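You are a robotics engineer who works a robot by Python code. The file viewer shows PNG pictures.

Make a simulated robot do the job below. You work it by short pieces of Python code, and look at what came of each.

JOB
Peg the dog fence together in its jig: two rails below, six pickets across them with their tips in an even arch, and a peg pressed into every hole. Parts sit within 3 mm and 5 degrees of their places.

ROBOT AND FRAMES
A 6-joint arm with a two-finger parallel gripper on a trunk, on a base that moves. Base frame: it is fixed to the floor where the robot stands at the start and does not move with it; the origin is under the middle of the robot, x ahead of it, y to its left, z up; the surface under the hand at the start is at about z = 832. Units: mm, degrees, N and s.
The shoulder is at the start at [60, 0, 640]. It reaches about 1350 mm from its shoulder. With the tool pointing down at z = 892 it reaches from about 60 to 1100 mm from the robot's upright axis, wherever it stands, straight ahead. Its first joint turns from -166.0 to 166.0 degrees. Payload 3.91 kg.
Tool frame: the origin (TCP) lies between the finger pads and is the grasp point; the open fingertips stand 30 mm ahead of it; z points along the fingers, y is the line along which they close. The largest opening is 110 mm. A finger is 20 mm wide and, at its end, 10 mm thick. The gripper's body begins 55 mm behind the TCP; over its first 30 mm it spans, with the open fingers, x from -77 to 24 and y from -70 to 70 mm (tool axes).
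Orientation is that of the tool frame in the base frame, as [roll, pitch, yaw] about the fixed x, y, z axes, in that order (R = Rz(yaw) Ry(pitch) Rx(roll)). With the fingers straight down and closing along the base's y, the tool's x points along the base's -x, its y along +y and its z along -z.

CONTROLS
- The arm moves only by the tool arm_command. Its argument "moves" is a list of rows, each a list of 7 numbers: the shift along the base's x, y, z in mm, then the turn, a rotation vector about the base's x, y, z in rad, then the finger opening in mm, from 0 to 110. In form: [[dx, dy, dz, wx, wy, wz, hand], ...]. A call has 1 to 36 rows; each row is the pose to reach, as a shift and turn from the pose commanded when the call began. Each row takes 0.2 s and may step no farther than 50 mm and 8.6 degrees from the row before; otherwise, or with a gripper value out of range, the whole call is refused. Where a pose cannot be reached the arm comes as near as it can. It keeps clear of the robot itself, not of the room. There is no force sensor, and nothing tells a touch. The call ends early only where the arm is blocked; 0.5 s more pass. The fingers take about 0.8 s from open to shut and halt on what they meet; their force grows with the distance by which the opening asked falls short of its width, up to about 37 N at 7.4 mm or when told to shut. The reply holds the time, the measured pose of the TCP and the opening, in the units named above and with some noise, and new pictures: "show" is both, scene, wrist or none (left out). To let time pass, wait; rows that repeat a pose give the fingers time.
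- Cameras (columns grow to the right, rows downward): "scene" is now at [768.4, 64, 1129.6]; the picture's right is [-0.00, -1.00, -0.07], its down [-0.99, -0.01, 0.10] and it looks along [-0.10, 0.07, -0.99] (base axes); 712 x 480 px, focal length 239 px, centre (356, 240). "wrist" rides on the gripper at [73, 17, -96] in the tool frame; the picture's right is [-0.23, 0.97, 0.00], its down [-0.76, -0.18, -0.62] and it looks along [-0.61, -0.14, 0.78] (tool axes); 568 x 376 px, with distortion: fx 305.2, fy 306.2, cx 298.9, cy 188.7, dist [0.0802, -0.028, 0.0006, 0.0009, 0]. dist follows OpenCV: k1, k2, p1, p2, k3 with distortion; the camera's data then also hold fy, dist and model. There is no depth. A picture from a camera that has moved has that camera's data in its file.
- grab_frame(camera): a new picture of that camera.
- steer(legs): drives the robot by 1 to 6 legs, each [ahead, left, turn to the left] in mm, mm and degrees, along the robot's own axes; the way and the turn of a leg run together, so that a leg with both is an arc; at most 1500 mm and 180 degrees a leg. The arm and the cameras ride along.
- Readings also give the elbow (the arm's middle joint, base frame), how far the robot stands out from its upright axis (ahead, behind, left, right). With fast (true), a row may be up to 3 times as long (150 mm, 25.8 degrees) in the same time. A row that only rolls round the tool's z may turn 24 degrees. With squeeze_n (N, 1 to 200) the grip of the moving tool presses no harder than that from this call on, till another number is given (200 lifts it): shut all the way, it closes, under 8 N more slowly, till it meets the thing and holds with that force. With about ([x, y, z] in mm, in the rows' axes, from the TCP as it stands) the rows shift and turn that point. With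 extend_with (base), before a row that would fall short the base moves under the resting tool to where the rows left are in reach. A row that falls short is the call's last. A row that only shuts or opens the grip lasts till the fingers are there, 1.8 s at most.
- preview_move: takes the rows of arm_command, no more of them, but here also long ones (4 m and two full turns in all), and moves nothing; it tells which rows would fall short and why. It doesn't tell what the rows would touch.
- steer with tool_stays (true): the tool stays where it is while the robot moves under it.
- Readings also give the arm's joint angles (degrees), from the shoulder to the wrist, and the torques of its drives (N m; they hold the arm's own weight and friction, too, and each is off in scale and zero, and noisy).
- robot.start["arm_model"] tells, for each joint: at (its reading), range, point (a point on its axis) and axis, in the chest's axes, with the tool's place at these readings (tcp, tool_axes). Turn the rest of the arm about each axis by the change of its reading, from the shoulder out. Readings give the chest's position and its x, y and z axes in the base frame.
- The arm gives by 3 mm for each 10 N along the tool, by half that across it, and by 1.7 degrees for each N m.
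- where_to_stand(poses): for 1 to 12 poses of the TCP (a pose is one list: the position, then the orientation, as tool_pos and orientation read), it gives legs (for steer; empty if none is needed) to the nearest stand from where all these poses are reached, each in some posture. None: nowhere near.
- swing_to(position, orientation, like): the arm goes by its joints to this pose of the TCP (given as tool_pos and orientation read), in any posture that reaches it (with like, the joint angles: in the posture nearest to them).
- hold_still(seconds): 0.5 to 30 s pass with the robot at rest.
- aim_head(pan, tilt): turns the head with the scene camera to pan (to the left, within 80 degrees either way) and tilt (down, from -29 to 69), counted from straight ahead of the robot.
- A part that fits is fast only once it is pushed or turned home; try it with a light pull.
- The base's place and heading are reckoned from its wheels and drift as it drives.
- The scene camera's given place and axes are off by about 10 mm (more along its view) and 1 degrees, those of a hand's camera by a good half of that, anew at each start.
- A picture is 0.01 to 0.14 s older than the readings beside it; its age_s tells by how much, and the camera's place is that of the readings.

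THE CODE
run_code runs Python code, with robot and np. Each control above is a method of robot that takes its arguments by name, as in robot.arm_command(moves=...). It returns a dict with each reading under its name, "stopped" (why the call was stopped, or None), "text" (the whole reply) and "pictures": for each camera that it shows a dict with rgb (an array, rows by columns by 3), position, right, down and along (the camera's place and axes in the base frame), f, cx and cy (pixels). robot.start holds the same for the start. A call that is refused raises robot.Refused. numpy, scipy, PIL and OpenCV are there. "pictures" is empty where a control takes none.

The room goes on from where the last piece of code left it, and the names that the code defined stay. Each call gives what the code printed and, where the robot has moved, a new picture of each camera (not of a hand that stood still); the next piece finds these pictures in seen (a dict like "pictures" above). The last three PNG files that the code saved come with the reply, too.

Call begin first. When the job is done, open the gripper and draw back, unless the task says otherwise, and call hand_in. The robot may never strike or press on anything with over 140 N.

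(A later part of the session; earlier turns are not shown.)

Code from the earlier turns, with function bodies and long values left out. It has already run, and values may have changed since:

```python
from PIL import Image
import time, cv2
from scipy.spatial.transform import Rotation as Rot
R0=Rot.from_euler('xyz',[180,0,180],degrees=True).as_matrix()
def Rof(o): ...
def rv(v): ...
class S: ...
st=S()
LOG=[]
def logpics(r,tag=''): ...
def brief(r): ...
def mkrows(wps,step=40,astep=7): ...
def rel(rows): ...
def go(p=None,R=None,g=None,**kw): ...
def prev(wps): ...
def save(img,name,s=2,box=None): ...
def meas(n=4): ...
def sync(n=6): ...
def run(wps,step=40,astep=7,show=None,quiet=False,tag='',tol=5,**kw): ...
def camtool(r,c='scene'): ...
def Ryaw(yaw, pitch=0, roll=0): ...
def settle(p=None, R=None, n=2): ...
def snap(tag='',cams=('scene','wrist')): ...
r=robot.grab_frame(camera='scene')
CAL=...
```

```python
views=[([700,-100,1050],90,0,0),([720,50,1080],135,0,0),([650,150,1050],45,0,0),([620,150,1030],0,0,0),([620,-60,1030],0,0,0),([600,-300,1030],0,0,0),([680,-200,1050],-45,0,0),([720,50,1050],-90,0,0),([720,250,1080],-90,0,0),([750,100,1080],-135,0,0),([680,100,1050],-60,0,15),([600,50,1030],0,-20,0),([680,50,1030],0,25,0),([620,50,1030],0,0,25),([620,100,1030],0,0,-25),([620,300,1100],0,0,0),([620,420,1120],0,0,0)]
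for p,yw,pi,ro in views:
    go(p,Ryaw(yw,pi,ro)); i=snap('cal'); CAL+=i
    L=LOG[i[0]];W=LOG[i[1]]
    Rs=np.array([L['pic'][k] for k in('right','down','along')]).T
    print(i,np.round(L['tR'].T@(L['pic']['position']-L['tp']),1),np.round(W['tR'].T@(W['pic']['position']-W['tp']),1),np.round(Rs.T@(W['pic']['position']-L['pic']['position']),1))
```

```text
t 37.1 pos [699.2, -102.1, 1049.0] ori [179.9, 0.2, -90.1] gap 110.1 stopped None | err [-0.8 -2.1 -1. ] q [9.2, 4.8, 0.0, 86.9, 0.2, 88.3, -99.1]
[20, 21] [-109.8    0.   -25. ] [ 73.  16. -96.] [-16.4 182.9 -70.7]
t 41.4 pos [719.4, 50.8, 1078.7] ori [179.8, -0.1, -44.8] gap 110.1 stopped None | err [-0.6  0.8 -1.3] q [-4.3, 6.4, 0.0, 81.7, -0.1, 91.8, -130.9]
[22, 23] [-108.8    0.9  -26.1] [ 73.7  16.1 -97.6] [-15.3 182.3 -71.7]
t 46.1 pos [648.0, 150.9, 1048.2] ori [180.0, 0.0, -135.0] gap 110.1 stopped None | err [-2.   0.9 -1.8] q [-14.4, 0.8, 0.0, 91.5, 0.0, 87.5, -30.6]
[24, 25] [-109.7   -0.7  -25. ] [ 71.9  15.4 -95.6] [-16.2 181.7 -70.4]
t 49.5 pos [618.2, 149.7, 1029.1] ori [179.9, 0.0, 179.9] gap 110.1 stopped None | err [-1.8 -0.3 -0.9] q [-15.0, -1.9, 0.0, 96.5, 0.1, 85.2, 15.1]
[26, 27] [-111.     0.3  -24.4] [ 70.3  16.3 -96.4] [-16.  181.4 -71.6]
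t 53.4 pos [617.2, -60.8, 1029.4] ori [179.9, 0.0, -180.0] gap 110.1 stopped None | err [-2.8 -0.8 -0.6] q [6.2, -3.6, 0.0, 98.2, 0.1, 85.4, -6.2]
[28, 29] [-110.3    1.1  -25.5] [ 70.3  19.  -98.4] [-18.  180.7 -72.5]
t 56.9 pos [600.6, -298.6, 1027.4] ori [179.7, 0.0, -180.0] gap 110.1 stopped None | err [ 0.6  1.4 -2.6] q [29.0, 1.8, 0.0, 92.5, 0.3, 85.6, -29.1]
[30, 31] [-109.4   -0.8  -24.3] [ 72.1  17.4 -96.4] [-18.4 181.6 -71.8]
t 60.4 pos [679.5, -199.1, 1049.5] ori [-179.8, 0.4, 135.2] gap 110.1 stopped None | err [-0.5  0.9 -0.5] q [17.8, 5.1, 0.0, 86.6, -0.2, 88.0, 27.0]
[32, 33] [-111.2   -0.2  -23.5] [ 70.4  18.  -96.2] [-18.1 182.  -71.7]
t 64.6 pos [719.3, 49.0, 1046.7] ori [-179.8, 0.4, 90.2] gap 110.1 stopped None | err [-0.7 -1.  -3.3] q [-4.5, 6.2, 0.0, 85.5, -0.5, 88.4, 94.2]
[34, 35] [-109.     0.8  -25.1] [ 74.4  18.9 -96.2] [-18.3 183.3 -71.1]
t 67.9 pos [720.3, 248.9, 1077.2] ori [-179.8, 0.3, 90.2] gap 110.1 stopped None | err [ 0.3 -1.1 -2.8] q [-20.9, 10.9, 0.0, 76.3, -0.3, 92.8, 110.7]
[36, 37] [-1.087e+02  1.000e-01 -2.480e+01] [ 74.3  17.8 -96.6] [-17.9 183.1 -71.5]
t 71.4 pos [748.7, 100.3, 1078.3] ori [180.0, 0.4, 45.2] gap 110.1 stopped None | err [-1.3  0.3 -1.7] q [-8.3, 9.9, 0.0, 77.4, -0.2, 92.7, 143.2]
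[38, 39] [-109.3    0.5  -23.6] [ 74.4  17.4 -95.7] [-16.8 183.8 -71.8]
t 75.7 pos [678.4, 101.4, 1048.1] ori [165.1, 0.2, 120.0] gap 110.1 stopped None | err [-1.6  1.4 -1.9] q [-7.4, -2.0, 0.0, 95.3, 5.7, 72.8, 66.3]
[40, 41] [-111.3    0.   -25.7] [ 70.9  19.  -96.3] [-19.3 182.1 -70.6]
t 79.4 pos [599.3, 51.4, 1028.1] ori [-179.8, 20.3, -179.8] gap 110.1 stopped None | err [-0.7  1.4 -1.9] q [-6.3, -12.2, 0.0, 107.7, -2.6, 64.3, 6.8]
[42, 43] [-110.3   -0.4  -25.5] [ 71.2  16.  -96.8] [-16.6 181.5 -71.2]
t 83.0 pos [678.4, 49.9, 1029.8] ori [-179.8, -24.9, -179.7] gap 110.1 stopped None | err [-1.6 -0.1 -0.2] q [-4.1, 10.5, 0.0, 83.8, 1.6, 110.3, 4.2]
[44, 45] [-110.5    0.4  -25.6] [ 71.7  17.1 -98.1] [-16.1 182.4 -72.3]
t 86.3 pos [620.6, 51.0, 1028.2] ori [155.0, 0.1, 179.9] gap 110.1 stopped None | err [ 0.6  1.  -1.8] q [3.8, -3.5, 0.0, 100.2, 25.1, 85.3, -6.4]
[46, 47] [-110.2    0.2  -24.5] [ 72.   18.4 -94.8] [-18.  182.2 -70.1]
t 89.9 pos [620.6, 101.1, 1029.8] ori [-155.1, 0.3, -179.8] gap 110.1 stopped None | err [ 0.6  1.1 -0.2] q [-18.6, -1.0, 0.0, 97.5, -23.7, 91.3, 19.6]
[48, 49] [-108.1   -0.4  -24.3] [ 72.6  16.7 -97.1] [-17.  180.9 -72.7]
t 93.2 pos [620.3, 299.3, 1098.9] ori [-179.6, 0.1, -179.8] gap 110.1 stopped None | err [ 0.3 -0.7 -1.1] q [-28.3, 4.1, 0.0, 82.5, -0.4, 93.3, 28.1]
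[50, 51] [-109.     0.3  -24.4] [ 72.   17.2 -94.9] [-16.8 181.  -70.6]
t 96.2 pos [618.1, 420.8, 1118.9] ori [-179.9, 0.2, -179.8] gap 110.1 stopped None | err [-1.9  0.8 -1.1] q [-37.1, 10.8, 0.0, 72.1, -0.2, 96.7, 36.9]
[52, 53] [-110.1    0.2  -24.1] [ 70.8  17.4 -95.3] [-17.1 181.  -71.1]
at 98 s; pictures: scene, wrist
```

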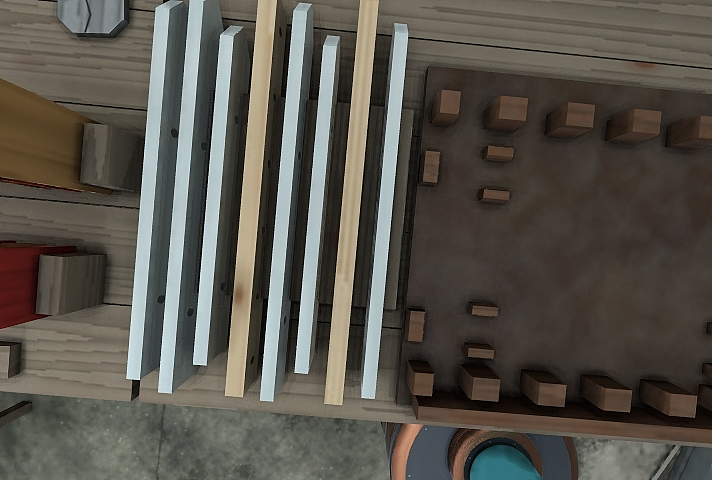

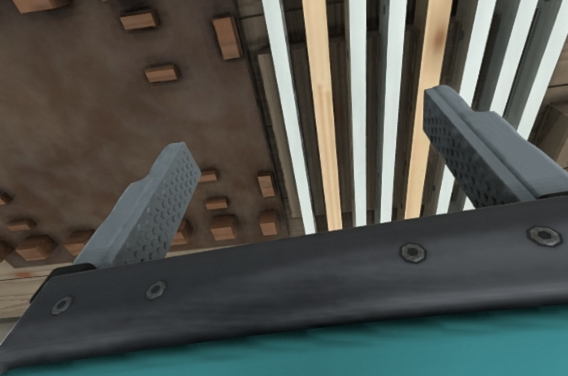

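```python
from scipy.optimize import least_squares
from scipy.sparse import lil_matrix
def K_of(pic):
    return pic['f'],pic.get('fy',pic['f']),pic['cx'],pic['cy'],np.array(pic.get('dist',np.zeros(5)),float)
def givenpose(pic):
    R=np.array([pic['right'],pic['down'],pic['along']]).T
    U,_,Vt=np.linalg.svd(R); return np.array(pic['position'],float),U@Vt
def projc(K,Xc):
    fx,fy,cx,cy,d=K; x=Xc[...,0]/Xc[...,2]; y=Xc[...,1]/Xc[...,2]; r2=x*x+y*y
    k=1+d[0]*r2+d[1]*r2*r2+d[4]*r2**3
    xd=x*k+2*d[2]*x*y+d[3]*(r2+2*x*x); yd=y*k+d[2]*(r2+2*y*y)+2*d[3]*x*y
    return np.stack([fx*xd+cx,fy*yd+cy],-1)
def undist(K,uv):
    fx,fy,cx,cy,d=K; uv=np.array(uv,float).reshape(-1,1,2)
    n=cv2.undistortPointsIter(uv,np.array([[fx,0,cx],[0,fy,cy],[0,0,1]]),d,None,None,(3,30,1e-9)).reshape(-1,2)
    return np.c_[n,np.ones(len(n))]
WM=np.zeros((376,568),np.uint8)+255
cv2.fillPoly(WM,[np.array([[0,300],[50,262],[125,178],[165,138],[192,138],[206,178],[172,250],[470,200],[418,135],[418,85],[450,80],[475,105],[505,110],[568,180],[568,376],[0,376]])],0)
sift=cv2.SIFT_create(nfeatures=3000,contrastThreshold=0.012)
clahe=cv2.createCLAHE(2.0,(6,6))
def feats(L):
    g=cv2.cvtColor(L['pic']['rgb'],cv2.COLOR_RGB2GRAY); g=clahe.apply(cv2.GaussianBlur(g,(0,0),0.6))
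    k,d=sift.detectAndCompute(g,WM if L['cam']=='wrist' else None)
    d=np.sqrt(d/(d.sum(1,keepdims=True)+1e-6))
    return np.array([p.pt for p in k])-0.25,d.astype(np.float32)
t0=time.time()
IDS=list(range(0,10))+CAL
F={i:feats(LOG[i]) for i in IDS}
print([len(F[i][0]) for i in IDS])
def tri2(c1,d1,c2,d2):
    d1=d1/np.linalg.norm(d1,axis=1,keepdims=True); d2=d2/np.linalg.norm(d2,axis=1,keepdims=True)
    b=c2-c1; a=(d1*d2).sum(1); den=1-a*a+1e-12
    s=(d1@b-a*(d2@b))/den; t=(a*(d1@b)-d2@b)/den
    P=c1+s[:,None]*d1; Q=c2+t[:,None]*d2
    return (P+Q)/2,np.linalg.norm(P-Q,axis=1),s,t
bf=cv2.BFMatcher()
M={}
for a in IDS:
    for b in IDS:
        if b<=a: continue
        m=bf.knnMatch(F[a][1],F[b][1],k=2)
        m=np.array([(x.queryIdx,x.trainIdx) for x,y in m if x.distance<0.8*y.distance]).reshape(-1,2).astype(int)
        if len(m)<8: continue
        c1,R1=givenpose(LOG[a]['pic']);c2,R2=givenpose(LOG[b]['pic'])
        if np.linalg.norm(c1-c2)<40: continue
        n1=undist(K_of(LOG[a]['pic']),F[a][0][m[:,0]]);n2=undist(K_of(LOG[b]['pic']),F[b][0][m[:,1]])
        X,gap,s_,t_=tri2(c1,n1@R1.T,c2,n2@R2.T)
        ok=(gap<25)&(s_>80)&(t_>80)&(X[:,2]>780)&(X[:,2]<930)&(X[:,0]>480)
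        if ok.sum()>=8: M[a,b]=m[ok]
print(len(M),sum(len(v) for v in M.values()),time.time()-t0)
print({c:sum(len(v) for k,v in M.items() if LOG[k[0]]['cam'][0]+LOG[k[1]]['cam'][0]==c) for c in ['ss','ww','sw','ws']})
```

```text
[2795, 657, 3000, 985, 3000, 660, 3000, 748, 3000, 1063, 2531, 640, 2279, 423, 2287, 401, 2300, 471, 3000, 482, 2893, 477, 1403, 418, 1860, 674, 2651, 932, 3000, 1333, 2412, 550, 2763, 539, 3000, 668, 1629, 384, 1863, 569, 1971, 413, 1999, 338, 2189, 797, 2428, 524, 3000, 544]
886 39365 137.92661213874817
{'ss': 24238, 'ww': 5044, 'sw': 5523, 'ws': 4560}
at 98 s; pictures: none, as the robot has not moved
```

```python
import scipy.sparse as sp, scipy.sparse.linalg as spl
stops=[(CAL[2*k],CAL[2*k+1]) for k in range(len(CAL)//2)]
sidx={i:k for k,s_ in enumerate(stops) for i in s_}
# nominal mounts (tool<-cam)
NOM={}
for ci,c in enumerate(['scene','wrist']):
    ps=[];Rs=[]
    for s_ in stops:
        L=LOG[s_[ci]]; cc,RR=givenpose(L['pic']); ps.append(L['tR'].T@(cc-L['tp'])); Rs.append(L['tR'].T@RR)
    rr=Rot.from_matrix(np.array(Rs)); NOM[c]=(np.mean(ps,0),rr.mean().as_matrix())
    print(c,np.round(NOM[c][0],2),np.std(ps,0),np.degrees((rr*rr.mean().inv()).as_rotvec()).std(0))
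def toolfromcam(L):
    cc,RR=givenpose(L['pic']); R=RR@NOM[L['cam']][1].T; return cc-R@NOM[L['cam']][0],R
T0=[]
for a,b in stops:
    e=[(LOG[a]['tp'],LOG[a]['tR']),(LOG[b]['tp'],LOG[b]['tR']),toolfromcam(LOG[a]),toolfromcam(LOG[b])]
    print(np.round(e[1][0]-e[0][0],1),np.round(e[2][0]-e[0][0],1),np.round(e[3][0]-e[0][0],1),np.round(LOG[a]['cp']-e[0][0],1),np.round(np.degrees(Rot.from_matrix(e[2][1]@e[0][1].T).as_rotvec()),2),np.round(np.degrees(Rot.from_matrix(e[3][1]@e[0][1].T).as_rotvec()),2))
    T0.append((np.mean([x[0] for x in e[1:]],0),Rot.from_matrix(np.array([x[1] for x in e[1:]])).mean().as_matrix()))
ns=len(stops)
def poses(x):
    out={}
    for i,k in sidx.items():
        ci=0 if LOG[i]['cam']=='scene' else 1; c=LOG[i]['cam']
        tp=T0[k][0]+x[12+6*k:15+6*k]; tR=rv(x[15+6*k:18+6*k])@T0[k][1]
        mp=NOM[c][0]+x[6*ci:6*ci+3]; mR=NOM[c][1]@rv(x[6*ci+3:6*ci+6])
        out[i]=(tp+tR@mp,tR@mR)
    return out
N={i:undist(K_of(LOG[i]['pic']),F[i][0]) for i in CAL}
MM={k:v for k,v in M.items() if k[0] in sidx and k[1] in sidx}
A_=np.concatenate([[k[0]]*len(v) for k,v in MM.items()]);B_=np.concatenate([[k[1]]*len(v) for k,v in MM.items()])
nA=np.concatenate([N[k[0]][v[:,0]] for k,v in MM.items()]);nB=np.concatenate([N[k[1]][v[:,1]] for k,v in MM.items()])
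def epi(x):
    P=poses(x); C=np.zeros((len(LOG),3));RR=np.zeros((len(LOG),3,3))
    for i in P: C[i],RR[i]=P[i]
    d1=np.einsum('nij,nj->ni',RR[A_],nA);d2=np.einsum('nij,nj->ni',RR[B_],nB); b=C[B_]-C[A_]
    l1=np.cross(b,d1);l2=np.cross(b,d2)
    return 260*(l1*d2).sum(1)/np.sqrt((l1**2).sum(1)+(l2**2).sum(1))
sig=np.r_[[10,10,10,1,1,1]*2,[0.6,0.6,0.6,0.12,0.12,0.12]*ns]
x=np.zeros(12+6*ns)
for sc in [4,2,1,0.7,0.5,0.5]:
    for it in range(2):
        e=epi(x); J=np.stack([(epi(x+1e-4*np.eye(len(x))[j])-e)/1e-4 for j in range(len(x))],1)
        w=1/(1+(e/sc)**2)/ (1.0**2)/3
        H=J.T@(J*w[:,None])+np.diag(1/sig**2); x=x-np.linalg.solve(H,J.T@(w*e)+x/sig**2)
    print(sc,np.median(abs(e)),np.round(x[:12],2))
print(np.round(np.sqrt(np.diag(np.linalg.inv(H)))[:12],2)); print(np.round(x[12:].reshape(-1,6),2))
xcal=x.copy()
```

```text
scene [-109.73    0.16  -24.77] [0.85996826 0.5016694  0.66830912] [0.06089865 0.07267234 0.06874583]
wrist [ 72.18  17.19 -96.32] [1.28997625 1.03807188 0.94544653] [0.07550605 0.07215531 0.08599513]
[0. 0. 0.] [-0.3 -0.1  0.4] [-0.9 -0.2  0.3] [-0.2 -0.2  0.7] [ 0.01  0.04 -0.01] [ 0.06  0.11 -0.04]
[0. 0. 0.] [-0.7 -0.9 -0.2] [ 0.3 -0.6 -0.8] [ 0.1 -1.1  0.7] [-0.13 -0.06  0.  ] [-0.04 -0.1   0.06]
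[0. 0. 0.] [-0.2  0.  -0.4] [ 0.9 -0.2 -0.6] [0.5 0.8 1. ] [-0.03  0.04  0.1 ] [-0.03 -0.02  0.12]
[0. 0. 0.] [0.3 0.1 0.3] [ 1.  -0.8 -0.3] [0.7 1.7 1.2] [-0.01  0.03  0.09] [ 0.01 -0.01  0.12]
[0.  0.1 0. ] [ 0.1 -1.1  1.1] [ 1.6 -0.2  1.4] [ 0.1 -0.4  1.6] [0.08 0.11 0.04] [0.02 0.12 0.03]
[0. 0. 0.] [ 0.5 -0.5  0.2] [ 1.5 -0.8 -0.6] [ 1.8 -0.9  1.9] [ 0.08  0.05 -0.04] [ 0.14 -0.01 -0.  ]
[0. 0. 0.] [ 1.3  0.2 -0.3] [ 1.7 -0.9 -0.1] [1.7 0.3 0.7] [-0.01  0.03  0.01] [ 0.02  0.09 -0.03]
[0. 0. 0.] [0.6 0.9 0.8] [1.8 1.8 2. ] [2.8 0.6 0.6] [0.03 0.03 0.03] [ 0.06  0.03 -0.07]
[0.  0.1 0. ] [-0.3 -1.  -0.4] [0.1 0.4 0.1] [-1.2 -2.2  2.4] [-0.02  0.03  0.02] [-0.05  0.01  0.08]
[0. 0. 0.] [ 0.7 -1.2 -0.8] [ 1.4 -0.6 -0.3] [ 0.5 -0.7  0.7] [ 0.14  0.19 -0.01] [ 0.04  0.19 -0.04]
[0. 0. 0.] [0.6 0.7 0.2] [1.8 2.  0. ] [0.8 1.1 3.3] [-0.08  0.01  0.04] [-0.13 -0.02  0.02]
[0. 0. 0.] [-0.1  1.   0.1] [0.8 2.2 0.2] [-0.4  1.   3. ] [ 0.   -0.1   0.03] [ 0.02 -0.12  0.02]
[0. 0. 0.] [ 0.6 -0.1 -1.1] [ 1.8  1.4 -0.7] [ 1.8 -0.2 -0.4] [-0.02 -0.03 -0.06] [-0.05 -0.07 -0.04]
[0.  0.  0.1] [ 0.3 -1.6  0.7] [ 2.4 -0.3  0.7] [ 2.  -1.5  1.7] [-0.06 -0.02  0.08] [-0.08 -0.04  0.12]
[0. 0. 0.] [ 0.3 -0.8  0.8] [ 0.8 -1.4  0.8] [ 0.4 -1.4  2. ] [-0.13 -0.04  0.02] [-0.16  0.   -0.04]
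[0.  0.  0.1] [1.  0.7 0.5] [ 1.1 -0.3  1.5] [1.1 1.1 1.3] [-0.01  0.03 -0.23] [-0.05  0.02 -0.26]
[0. 0. 0.] [ 0.4  0.3 -0.2] [ 0.2  1.7 -0.8] [-0.3  0.9  0.6] [-0.01  0.   -0.07] [ 0.04 -0.01 -0.03]
[-0.1  0.   0. ] [-1.6 -0.7 -0.3] [-0.6 -0.3  1. ] [-0.7 -1.   0.4] [-0.02 -0.04 -0.03] [-0.07  0.01 -0.06]
[0. 0. 0.] [-0.7  0.2 -0.6] [ 0.3 -0.2 -1.3] [-0.5  0.1  0.1] [-0.08 -0.11 -0.02] [-0.08 -0.1  -0.08]
[ 0.  -0.1  0. ] [ 0.4  0.1 -0.7] [ 1.4  0.1 -1. ] [ 1.8 -1.   1.4] [-0.03 -0.04 -0.03] [-0.05  0.03  0.02]
4 0.4620998388198985 [ -3.49  -0.66 -11.71  -0.83   0.81  -0.2   -1.88  -2.23  -4.15  -0.11
   0.02  -0.03]
2 0.3325815416104294 [-3.520e+00 -7.400e-01 -1.196e+01 -8.300e-01  8.100e-01 -2.100e-01
 -1.860e+00 -2.110e+00 -4.020e+00 -1.400e-01  1.000e-02 -4.000e-02]
1 0.3279373692984724 [-3.50e+00 -7.80e-01 -1.20e+01 -8.30e-01  8.00e-01 -2.10e-01 -1.89e+00
 -2.09e+00 -4.03e+00 -1.30e-01  1.00e-02 -5.00e-02]
0.7 0.3259093999482332 [-3.490e+00 -7.900e-01 -1.202e+01 -8.300e-01  8.000e-01 -2.100e-01
 -1.880e+00 -2.090e+00 -4.040e+00 -1.300e-01  1.000e-02 -6.000e-02]
0.5 0.32468194680366735 [-3.480e+00 -8.000e-01 -1.203e+01 -8.300e-01  8.000e-01 -2.100e-01
 -1.870e+00 -2.090e+00 -4.050e+00 -1.300e-01  1.000e-02 -6.000e-02]
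0.5 0.3240621443650952 [-3.480e+00 -8.100e-01 -1.203e+01 -8.300e-01  8.000e-01 -2.100e-01
 -1.860e+00 -2.080e+00 -4.050e+00 -1.300e-01  1.000e-02 -6.000e-02]
[0.2  0.2  0.84 0.04 0.03 0.06 0.49 0.39 0.88 0.07 0.07 0.06]
[[ 0.11 -0.04  0.26  0.01 -0.01  0.  ]
 [-0.33 -0.47  0.2  -0.05 -0.01 -0.01]
 [-0.01  0.17 -0.09  0.    0.03  0.02]
 [ 0.15  0.35  0.16  0.02  0.01  0.01]
 [-0.   -0.06  0.16 -0.02  0.01 -0.01]
 [-0.05 -0.37  0.14  0.01  0.01 -0.01]
 [ 0.29  0.42 -0.22  0.03 -0.04  0.02]
 [-0.16  0.36 -0.17  0.   -0.    0.04]
 [-0.19 -0.26  0.01 -0.04  0.02 -0.03]
 [-0.05 -0.01 -0.34  0.05  0.06 -0.  ]
 [ 0.01  0.17  0.26  0.01  0.01  0.02]
 [-0.33  0.4  -0.06  0.   -0.04  0.01]
 [ 0.27 -0.17 -0.78  0.01  0.01 -0.02]
 [-0.16 -0.64  0.33 -0.01  0.03  0.03]
 [ 0.4   0.05  0.28 -0.02 -0.04  0.01]
 [ 0.35  0.37 -0.14  0.04 -0.02 -0.02]
 [ 0.38 -0.1   0.29 -0.04 -0.03 -0.03]
 [-0.45 -0.19 -0.14 -0.01  0.02 -0.06]
 [-0.23  0.13 -0.07 -0.02 -0.03  0.01]
 [-0.01 -0.13 -0.08  0.01 -0.01 -0.01]]
at 98 s; pictures: none, as the robot has not moved
```

```python
np.set_printoptions(suppress=True,linewidth=170,precision=2)
x=xcal
MNT={c:(NOM[c][0]+x[6*ci:6*ci+3],NOM[c][1]@rv(x[6*ci+3:6*ci+6])) for ci,c in enumerate(['scene','wrist'])}
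TT=[(T0[k][0]+x[12+6*k:15+6*k],rv(x[15+6*k:18+6*k])@T0[k][1]) for k in range(ns)]
def dd(a,b): return np.r_[a[0]-b[0],np.degrees(Rot.from_matrix(a[1]@b[1].T).as_rotvec())]
for nm,fn in [('read',lambda a,b:(LOG[a]['tp'],LOG[a]['tR'])),('cmd',lambda a,b:(LOG[a]['cp'],LOG[a]['cR'])),('scene',lambda a,b:toolfromcam(LOG[a])),('wrist',lambda a,b:toolfromcam(LOG[b]))]:
    D=np.array([dd(TT[k],fn(*stops[k])) for k in range(ns)]); print(nm,D.mean(0),D.std(0))
    if nm=='cmd': print(D)
PC=poses(x)
for i in PC: LOG[i]['pose']=PC[i]
def campose(i):
    L=LOG[i]
    if 'pose' in L: return L['pose']
    c=L['cam']; cc,RR=givenpose(L['pic'])
    dp=NOM[c][1].T@(MNT[c][0]-NOM[c][0]); dR=NOM[c][1].T@MNT[c][1]
    return cc+RR@dp,RR@dR
def proj(i,X):
    c,R=campose(i); return projc(K_of(LOG[i]['pic']),(np.array(X,float)-c)@R)
def ray(i,uv):
    c,R=campose(i); d=undist(K_of(LOG[i]['pic']),uv)@R.T; return c,d
def onz(i,uv,z):
    c,d=ray(i,uv); return c+d*((z-c[2])/d[:,2])[:,None]
def tri(obs):
    A=np.zeros((3,3));b=np.zeros(3)
    for i,uv in obs:
        c,d=ray(i,uv); d=d[0]/np.linalg.norm(d); P=np.eye(3)-np.outer(d,d); A+=P;b+=P@c
    X=np.linalg.solve(A,b); return X,[np.round(proj(i,X)-np.array(uv),1).tolist() for i,uv in obs]
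# point cloud
P3=[]
for (a,b),m in MM.items():
    c1,R1=PC[a];c2,R2=PC[b]
    if np.linalg.norm(c1-c2)<120: continue
    X,gap,s_,t_=tri2(c1,N[a][m[:,0]]@R1.T,c2,N[b][m[:,1]]@R2.T); P3.append(X[gap<0.6])
P3=np.concatenate(P3); print(len(P3))
def planefit(sel):
    Q=P3[sel]; z=np.median(Q[:,2]); w=abs(Q[:,2]-z)<2.5
    A=np.c_[Q[w,0]-700,Q[w,1],np.ones(w.sum())]; co=np.linalg.lstsq(A,Q[w,2],rcond=None)[0]; return len(Q),z,co*[1000,1000,1]
print('jig',planefit((P3[:,0]>650)&(P3[:,0]<780)&(P3[:,1]>-120)&(P3[:,1]<250)))
print('bench',planefit((P3[:,0]>960)&(P3[:,0]<1080)&(P3[:,1]>-300)&(P3[:,1]<400)))
h,e=np.histogram(P3[:,2],np.arange(815,910,2)); print(list(zip(e,h)))
```

```text
read [ 0.38 -0.02  0.03 -0.01  0.   -0.  ] [0.61 0.72 0.6  0.06 0.06 0.06]
cmd [-0.26  0.13 -1.22 -0.06 -0.01  0.1 ] [0.75 0.66 0.84 0.22 0.15 0.12]
[[-0.07  0.04 -0.2   0.23 -0.16 -0.12]
 [-0.56  0.12 -0.82  0.18  0.08  0.21]
 [-0.27 -0.68 -1.43  0.18  0.14 -0.01]
 [-0.12 -1.58 -1.05  0.22  0.12 -0.02]
 [ 0.49 -0.06 -0.62 -0.2   0.15  0.21]
 [-1.17  0.1  -1.89  0.01 -0.05  0.18]
 [-0.41 -0.13 -1.05  0.13  0.    0.01]
 [-2.17  0.68  0.16  0.14  0.02  0.02]
 [ 0.93  1.76 -2.49  0.14  0.03 -0.  ]
 [ 0.16  0.08 -1.39 -0.24 -0.03  0.28]
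 [ 0.   -0.04 -2.97 -0.46  0.21  0.24]
 [ 0.3   0.46 -2.97 -0.29  0.18  0.23]
 [-0.73  0.46 -0.99 -0.37  0.18  0.15]
 [-1.26  0.23 -0.88 -0.33  0.09 -0.11]
 [ 0.36  0.72 -1.19 -0.21 -0.25 -0.03]
 [-0.03 -0.59 -0.72 -0.16 -0.2   0.2 ]
 [ 0.9  -0.31 -0.65  0.07 -0.23  0.04]
 [-0.52  0.48 -0.3   0.06 -0.19  0.1 ]
 [ 0.14  0.03 -0.79 -0.27 -0.09  0.18]
 [-1.21  0.91 -2.06 -0.02 -0.11  0.19]]
scene [ 0.21  0.17  0.03  0.   -0.   -0.  ] [0.18 0.27 0.15 0.03 0.02 0.02]
wrist [-0.59 -0.15 -0.05  0.01 -0.   -0.  ] [0.51 0.67 0.57 0.04 0.04 0.04]
7287
jig (1290, np.float64(831.7005100721758), array([  2.02,  -0.57, 831.64]))
bench (1940, np.float64(818.9987774229621), array([ -0.59,  -0.02, 819.19]))
[(np.int64(815), np.int64(110)), (np.int64(817), np.int64(1322)), (np.int64(819), np.int64(1460)), (np.int64(821), np.int64(187)), (np.int64(823), np.int64(67)), (np.int64(825), np.int64(52)), (np.int64(827), np.int64(158)), (np.int64(829), np.int64(516)), (np.int64(831), np.int64(802)), (np.int64(833), np.int64(356)), (np.int64(835), np.int64(150)), (np.int64(837), np.int64(119)), (np.int64(839), np.int64(125)), (np.int64(841), np.int64(269)), (np.int64(843), np.int64(391)), (np.int64(845), np.int64(128)), (np.int64(847), np.int64(46)), (np.int64(849), np.int64(39)), (np.int64(851), np.int64(27)), (np.int64(853), np.int64(23)), (np.int64(855), np.int64(28)), (np.int64(857), np.int64(37)), (np.int64(859), np.int64(119)), (np.int64(861), np.int64(407)), (np.int64(863), np.int64(128)), (np.int64(865), np.int64(39)), (np.int64(867), np.int64(74)), (np.int64(869), np.int64(20)), (np.int64(871), np.int64(8)), (np.int64(873), np.int64(6)), (np.int64(875), np.int64(2)), (np.int64(877), np.int64(2)), (np.int64(879), np.int64(1)), (np.int64(881), np.int64(0)), (np.int64(883), np.int64(2)), (np.int64(885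), np.int64(1)), (np.int64(887), np.int64(0)), (np.int64(889), np.int64(1)), (np.int64(891), np.int64(0)), (np.int64(893), np.int64(0)), (np.int64(895), np.int64(1)), (np.int64(897), np.int64(0)), (np.int64(899), np.int64(0)), (np.int64(901), np.int64(0)), (np.int64(903), np.int64(2)), (np.int64(905), np.int64(0)), (np.int64(907), np.int64(0))]
at 98 s; pictures: none, as the robot has not moved
```

```python
def ortho(i,z,x0,x1,y0,y1,s=2.0,frame=None):
    # picture: up = +x, left = +y
    xs=x1-(np.arange(int((x1-x0)*s))+.5)/s; ys=y1-(np.arange(int((y1-y0)*s))+.5)/s
    X,Y=np.meshgrid(xs,ys,indexing='ij'); P=np.stack([X,Y,np.zeros_like(X)+z],-1)
    if frame is not None: P=frame(P)
    c,R=campose(i); Xc=(P-c)@R; uv=projc(K_of(LOG[i]['pic']),Xc).astype(np.float32)
    im=LOG[i]['pic']['rgb']; o=cv2.remap(im,uv[...,0],uv[...,1],cv2.INTER_CUBIC)
    ok=(Xc[...,2]>10)&(uv[...,0]>0)&(uv[...,1]>0)&(uv[...,0]<im.shape[1]-1)&(uv[...,1]<im.shape[0]-1)&(np.hypot(Xc[...,0],Xc[...,1])<2*Xc[...,2])
    return o,ok
def mosaic(ids,z,x0,x1,y0,y1,s=2.0,frame=None):
    A=[]
    for i in ids:
        o,ok=ortho(i,z,x0,x1,y0,y1,s,frame); o=o.astype(np.float32); o[~ok]=np.nan; A.append(o)
    return np.nan_to_num(np.nanmean(A,0))
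def grid(img,x0,x1,y0,y1,s,step=50,gain=1.0):
    img=np.ascontiguousarray(np.clip(img*gain,0,255).astype(np.uint8))
    for xv in np.arange(np.ceil(x0/step)*step,x1,step):
        r_=int(round((x1-xv)*s-.5)); cv2.line(img,(0,r_),(10,r_),(255,255,0),1); cv2.putText(img,'%g'%xv,(12,r_+4),0,0.4,(255,255,0),1)
        for yv in np.arange(np.ceil(y0/step)*step,y1,step):
            c_=int(round((y1-yv)*s-.5)); cv2.drawMarker(img,(c_,r_),(0,255,0),cv2.MARKER_CROSS,5,1)
    for yv in np.arange(np.ceil(y0/step)*step,y1,step):
        c_=int(round((y1-yv)*s-.5)); cv2.line(img,(c_,0),(c_,10),(255,255,0),1); cv2.putText(img,'%g'%yv,(c_-12,22),0,0.4,(255,255,0),1)
    return img
import warnings; warnings.filterwarnings('ignore')
SC=[i for i in CAL if LOG[i]['cam']=='scene']
for nm,z in zip('abc',[843.5,861.7,867]):
    box=(490,1000,-420,640)
    Image.fromarray(grid(mosaic(SC,z,*box,1.5),*box,1.5,gain=1.5 if z<865 else 1.1)).save(nm+'.png')
```

```text
at 98 s; pictures: a.png, b.png, c.png
```

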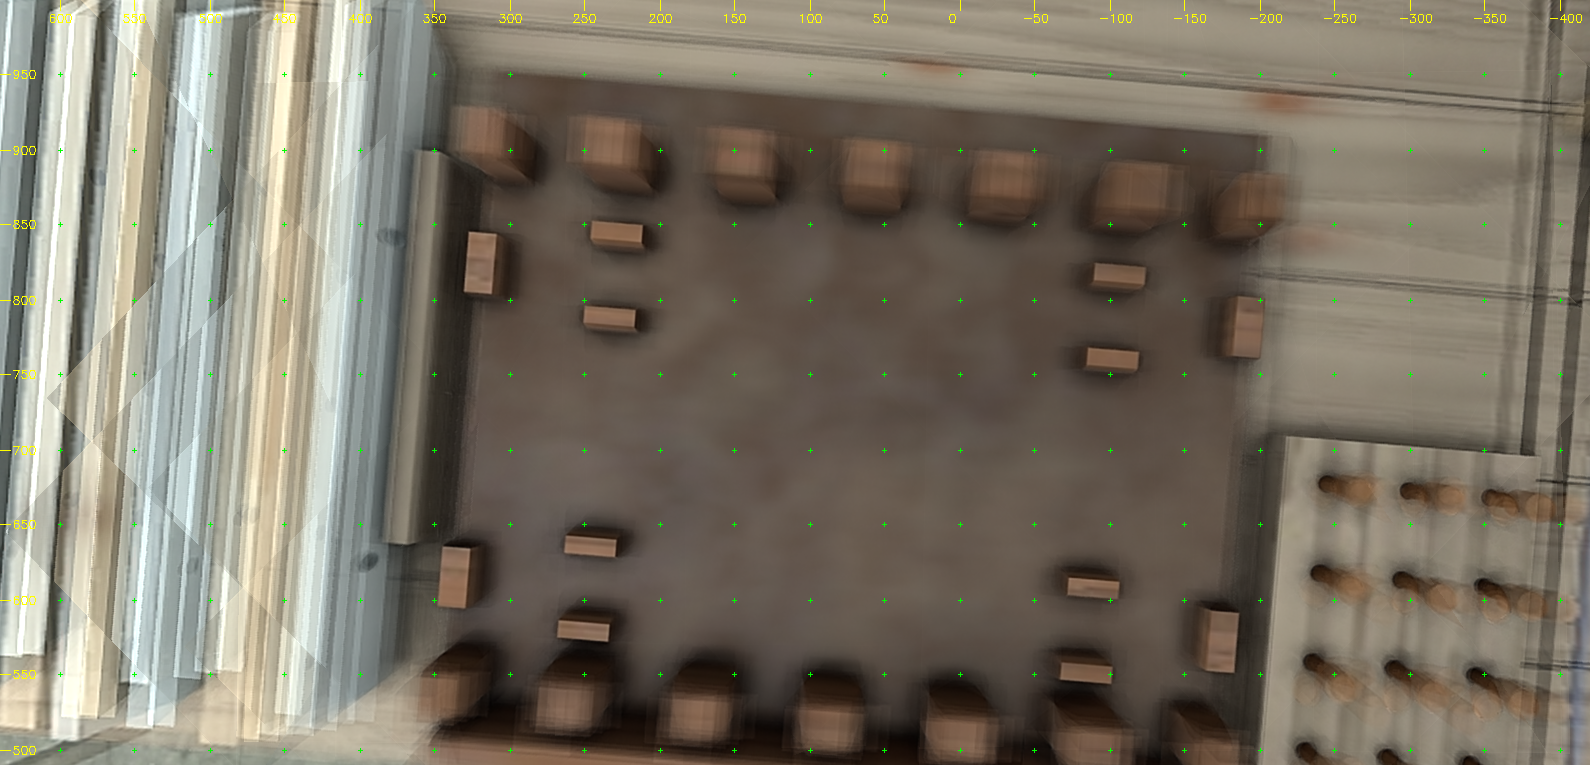

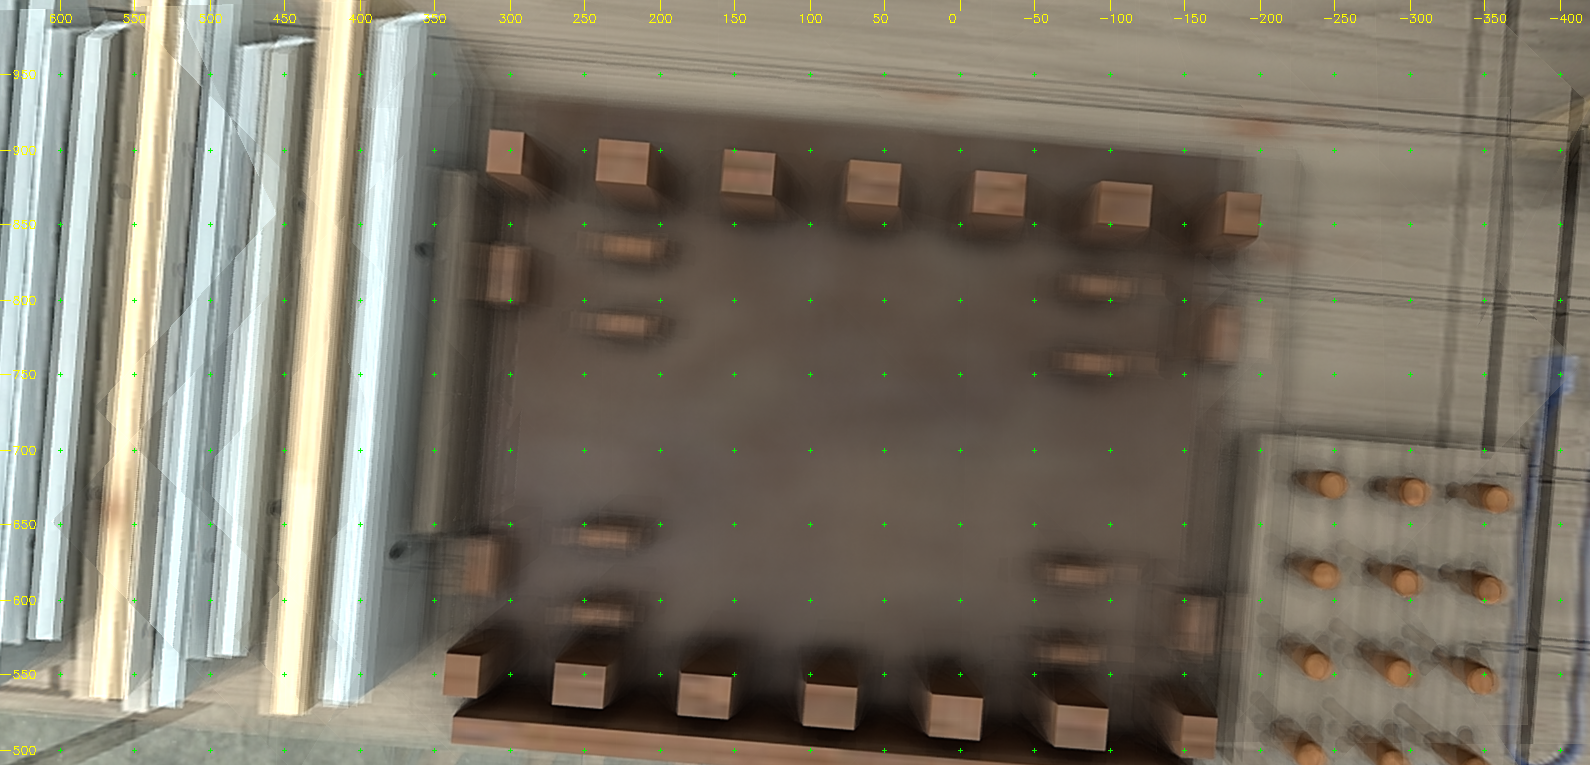

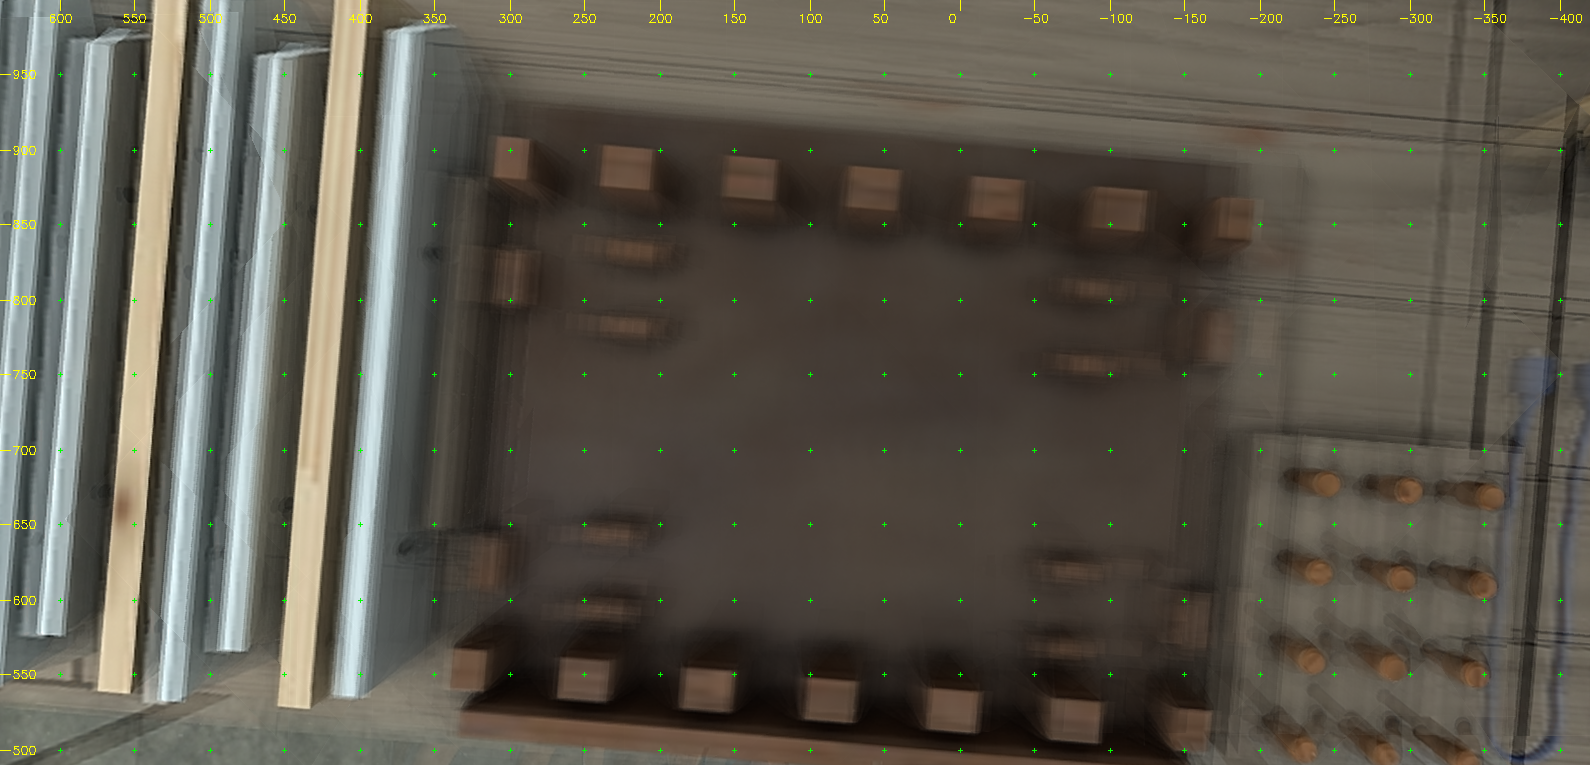

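```python
JO=np.array([703.5,72.0,0]); JT=-4.9
def J(P):  # jig -> base
    return np.array(P,float)@rv([0,0,JT]).T+JO
def Ji(P): return (np.array(P,float)-JO)@rv([0,0,JT])
box=(-230,230,-280,280)
Image.fromarray(grid(mosaic(SC,861.7,*box,2.7,J),*box,2.7,step=20,gain=1.6)).save('a.png')
Image.fromarray(grid(mosaic(SC,843.5,*box,2.7,J),*box,2.7,step=20,gain=1.6)).save('b.png')
save(np.clip(LOG[26]['pic']['rgb']*1.6,0,255).astype(np.uint8),'c.png',2.2)
```

```text
at 98 s; pictures: a.png, b.png, c.png
```

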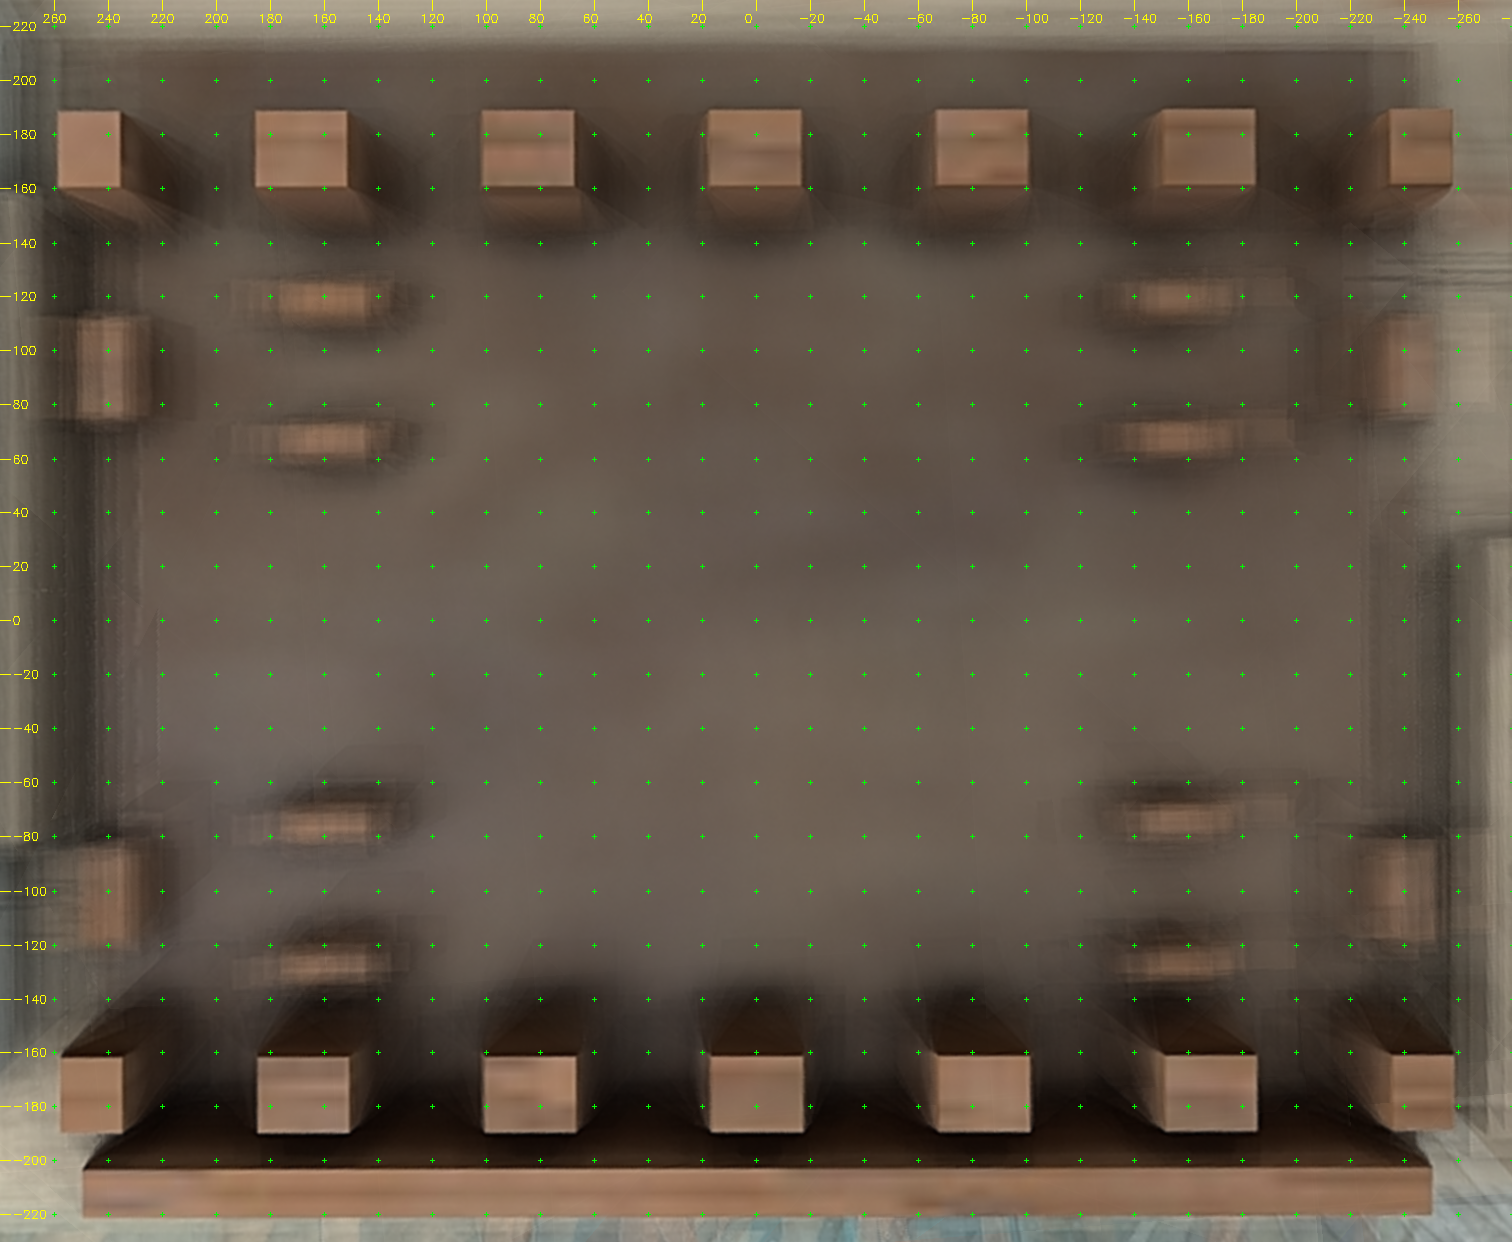

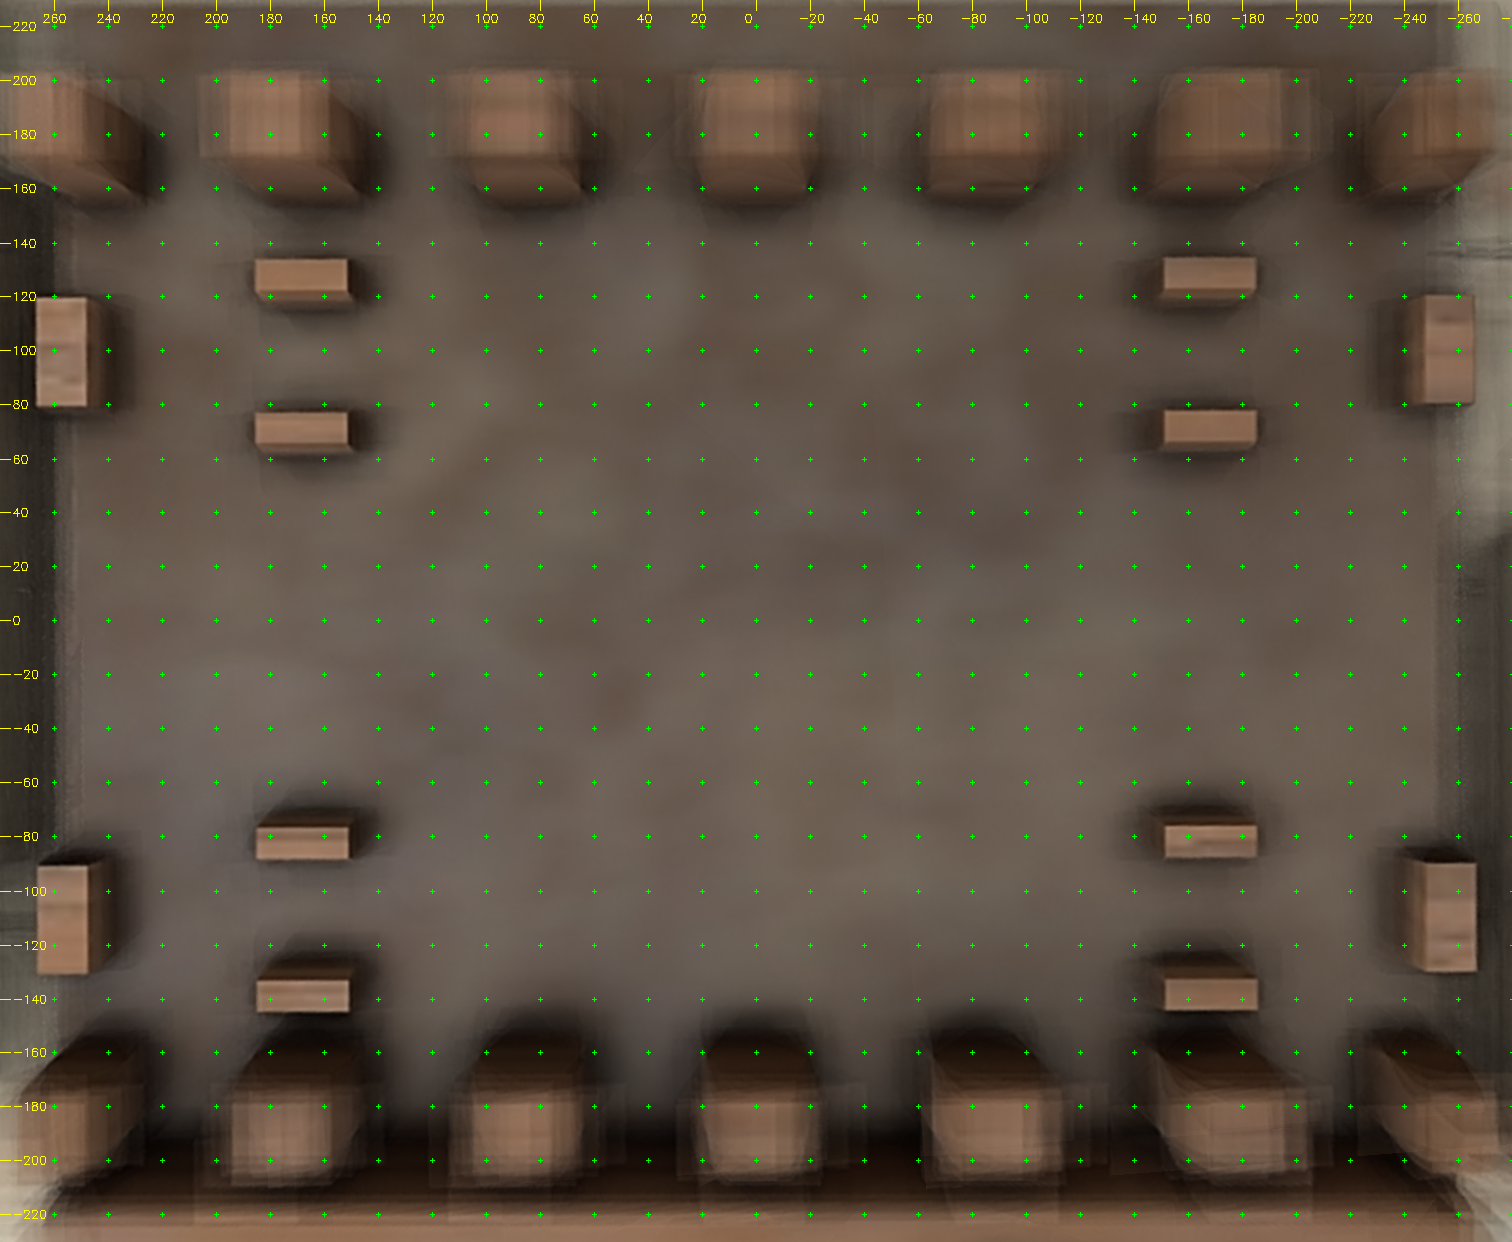

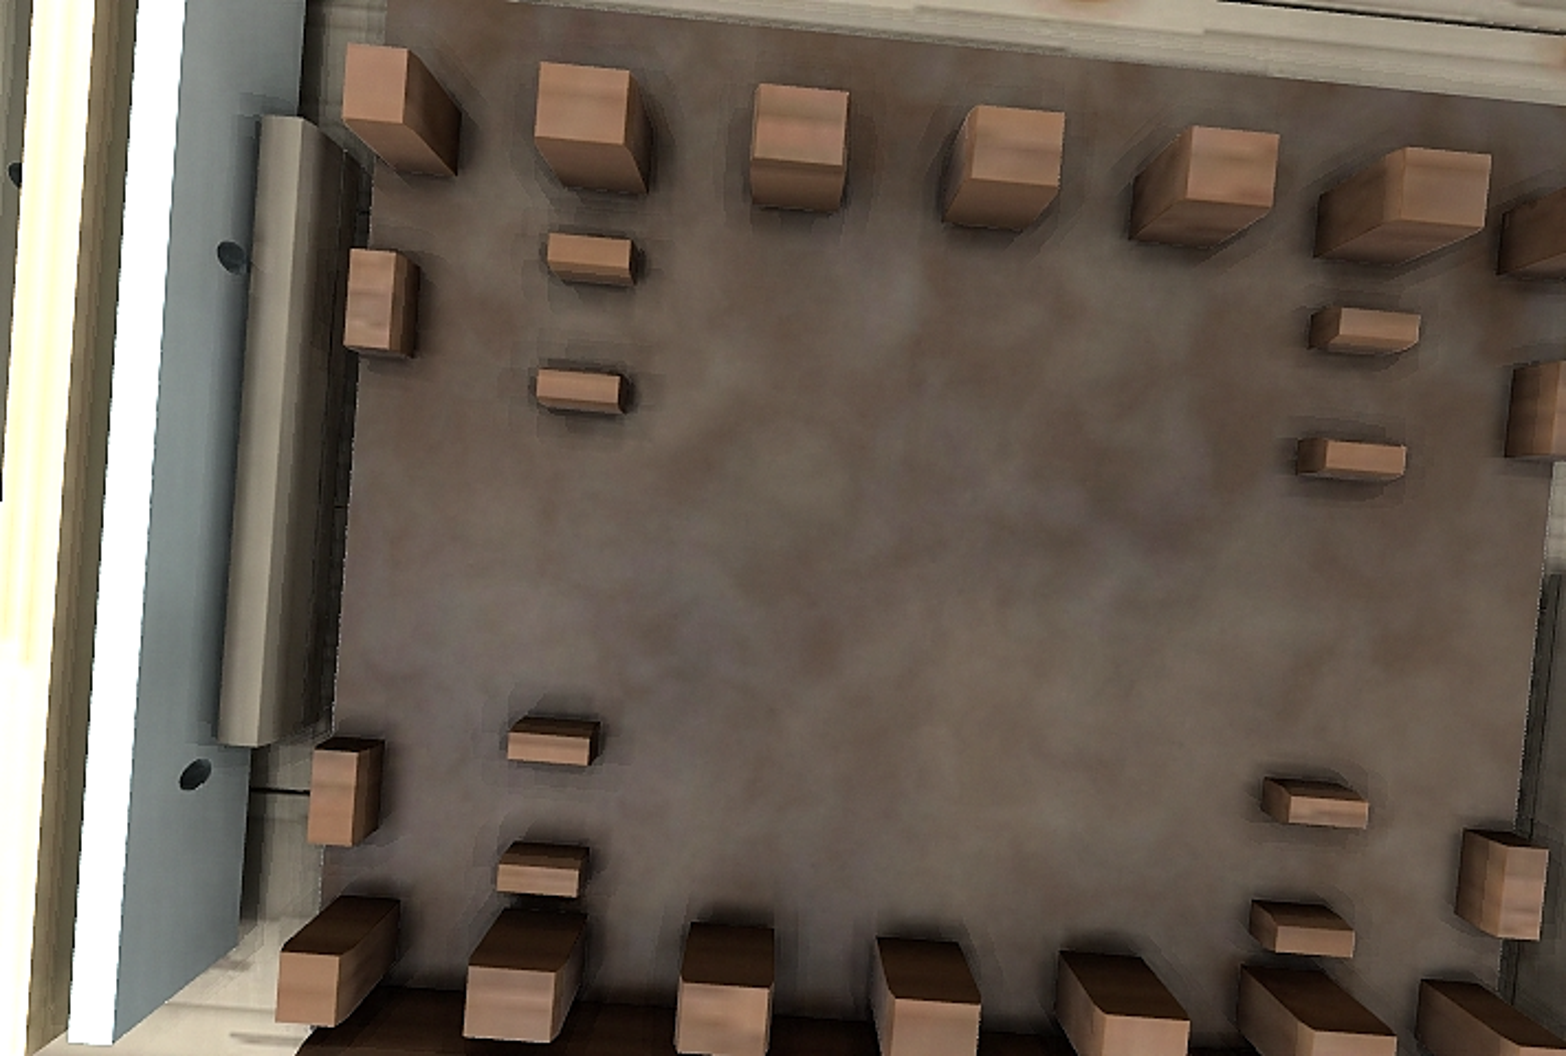

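```python
JT=-4.8
def RJ(yaw=0,pitch=0,roll=0): return rv([0,0,JT])@Ryaw(yaw,pitch,roll)
def TP(n=1):
    # true tool pose from the head camera's place (head at 0,0)
    robot.hold_still(seconds=0.5)
    p=robot.grab_frame(camera='scene')['pictures']['scene']; cc,RR=givenpose(p); R=RR@NOM['scene'][1].T
    return cc-R@NOM['scene'][0]+np.array([0.2,0.17,0]),R
def snap2(tag='',cams=('scene','wrist')):
    ids=snap(tag,cams)
    p,R=toolfromcam(LOG[ids[0]]); p=p+np.array([0.2,0.17,0])
    for i in ids:
        m=MNT[LOG[i]['cam']]; LOG[i]['pose']=(p+R@m[0],R@m[1]); LOG[i]['true']=(p,R)
    return ids
RK=[]
for p in [(-170,420,1060),(-50,420,1060),(80,420,1060),(160,420,1060),(160,320,1040),(0,320,1040),(-170,320,1040),(-170,500,1100),(100,500,1100)]:
    go(J(p),RJ(),quiet=True); i=snap2('rack'); RK.append(i[0])
print(RK)
save(LOG[RK[0]]['pic']['rgb'],'a.png',2);save(LOG[RK[3]]['pic']['rgb'],'b.png',2);save(LOG[RK[7]]['pic']['rgb'],'c.png',2)
```

```text
NOTE ['out of reach, approached as far as the arm can: row 2 (row 2: joint 5 at its end (1 is at the shoulder); short by 6.0 mm and 0.0 degrees)']
PROBLEM 7.938514405242911 0.22360677504513224 time_s: 107.2
tool_pos: [890.6, 479.5, 1061.2]
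orientation: [179.9, 0.0, 175.4]
finger_gap: 110.1
joint angles: [-30.0, 49.3, 0.0, 14.8, 0.0, 115.4, 34.8]
joint torques: [-2.96, -58.95, -2.16, -18.09, -0.12, -0.24, -0.28]
elbow: [474.8, 241.2, 991.2]
out of reach, approached as far as the arm can: row 2 (row 2: joint 5 at its end (1 is at the shoulder); short by 6.0 mm and 0.0 degrees)
joints allow a turn about the tool's z of: [100.0, -170.0]
robot x, y, heading: [0.9, -0.5, -0.1]
stands out: [1020.0, 304.0, 551.0, 305.0]
chest position: [62.9, 2.2, 639.3]
chest axes: [[1.0, -0.0001, -0.0056], [0.0001, 1.0, -0.0027], [0.0056, 0.0027, 1.0]]
head pan, tilt: [0.0, 0.1]
Traceback (most recent call last):
  File "code14", line 17, in <module>
    go(J(p),RJ(),quiet=True); i=snap2('rack'); RK.append(i[0])
    ~~^^^^^^^^^^^^^^^^^^^^^^
  File "code3", line 40, in go
    def go(p=None,R=None,g=None,**kw): return run([(p,R,g)],**kw)
                                              ~~~^^^^^^^^^^^^^^^^
  File "code5", line 23, in run
    print('PROBLEM',e,ea,r['text']); st.want=(st.p.copy(),st.R.copy()); st.p=np.array(r['tool_pos']); st.R=Rof(r['orientation']); raise RuntimeError('stopped/short')
                                                                                                                                  ^^^^^^^^^^^^^^^^^^^^^^^^^^^^^^^^^^^
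RuntimeError: stopped/short
at 107 s; pictures: scene, wrist
```

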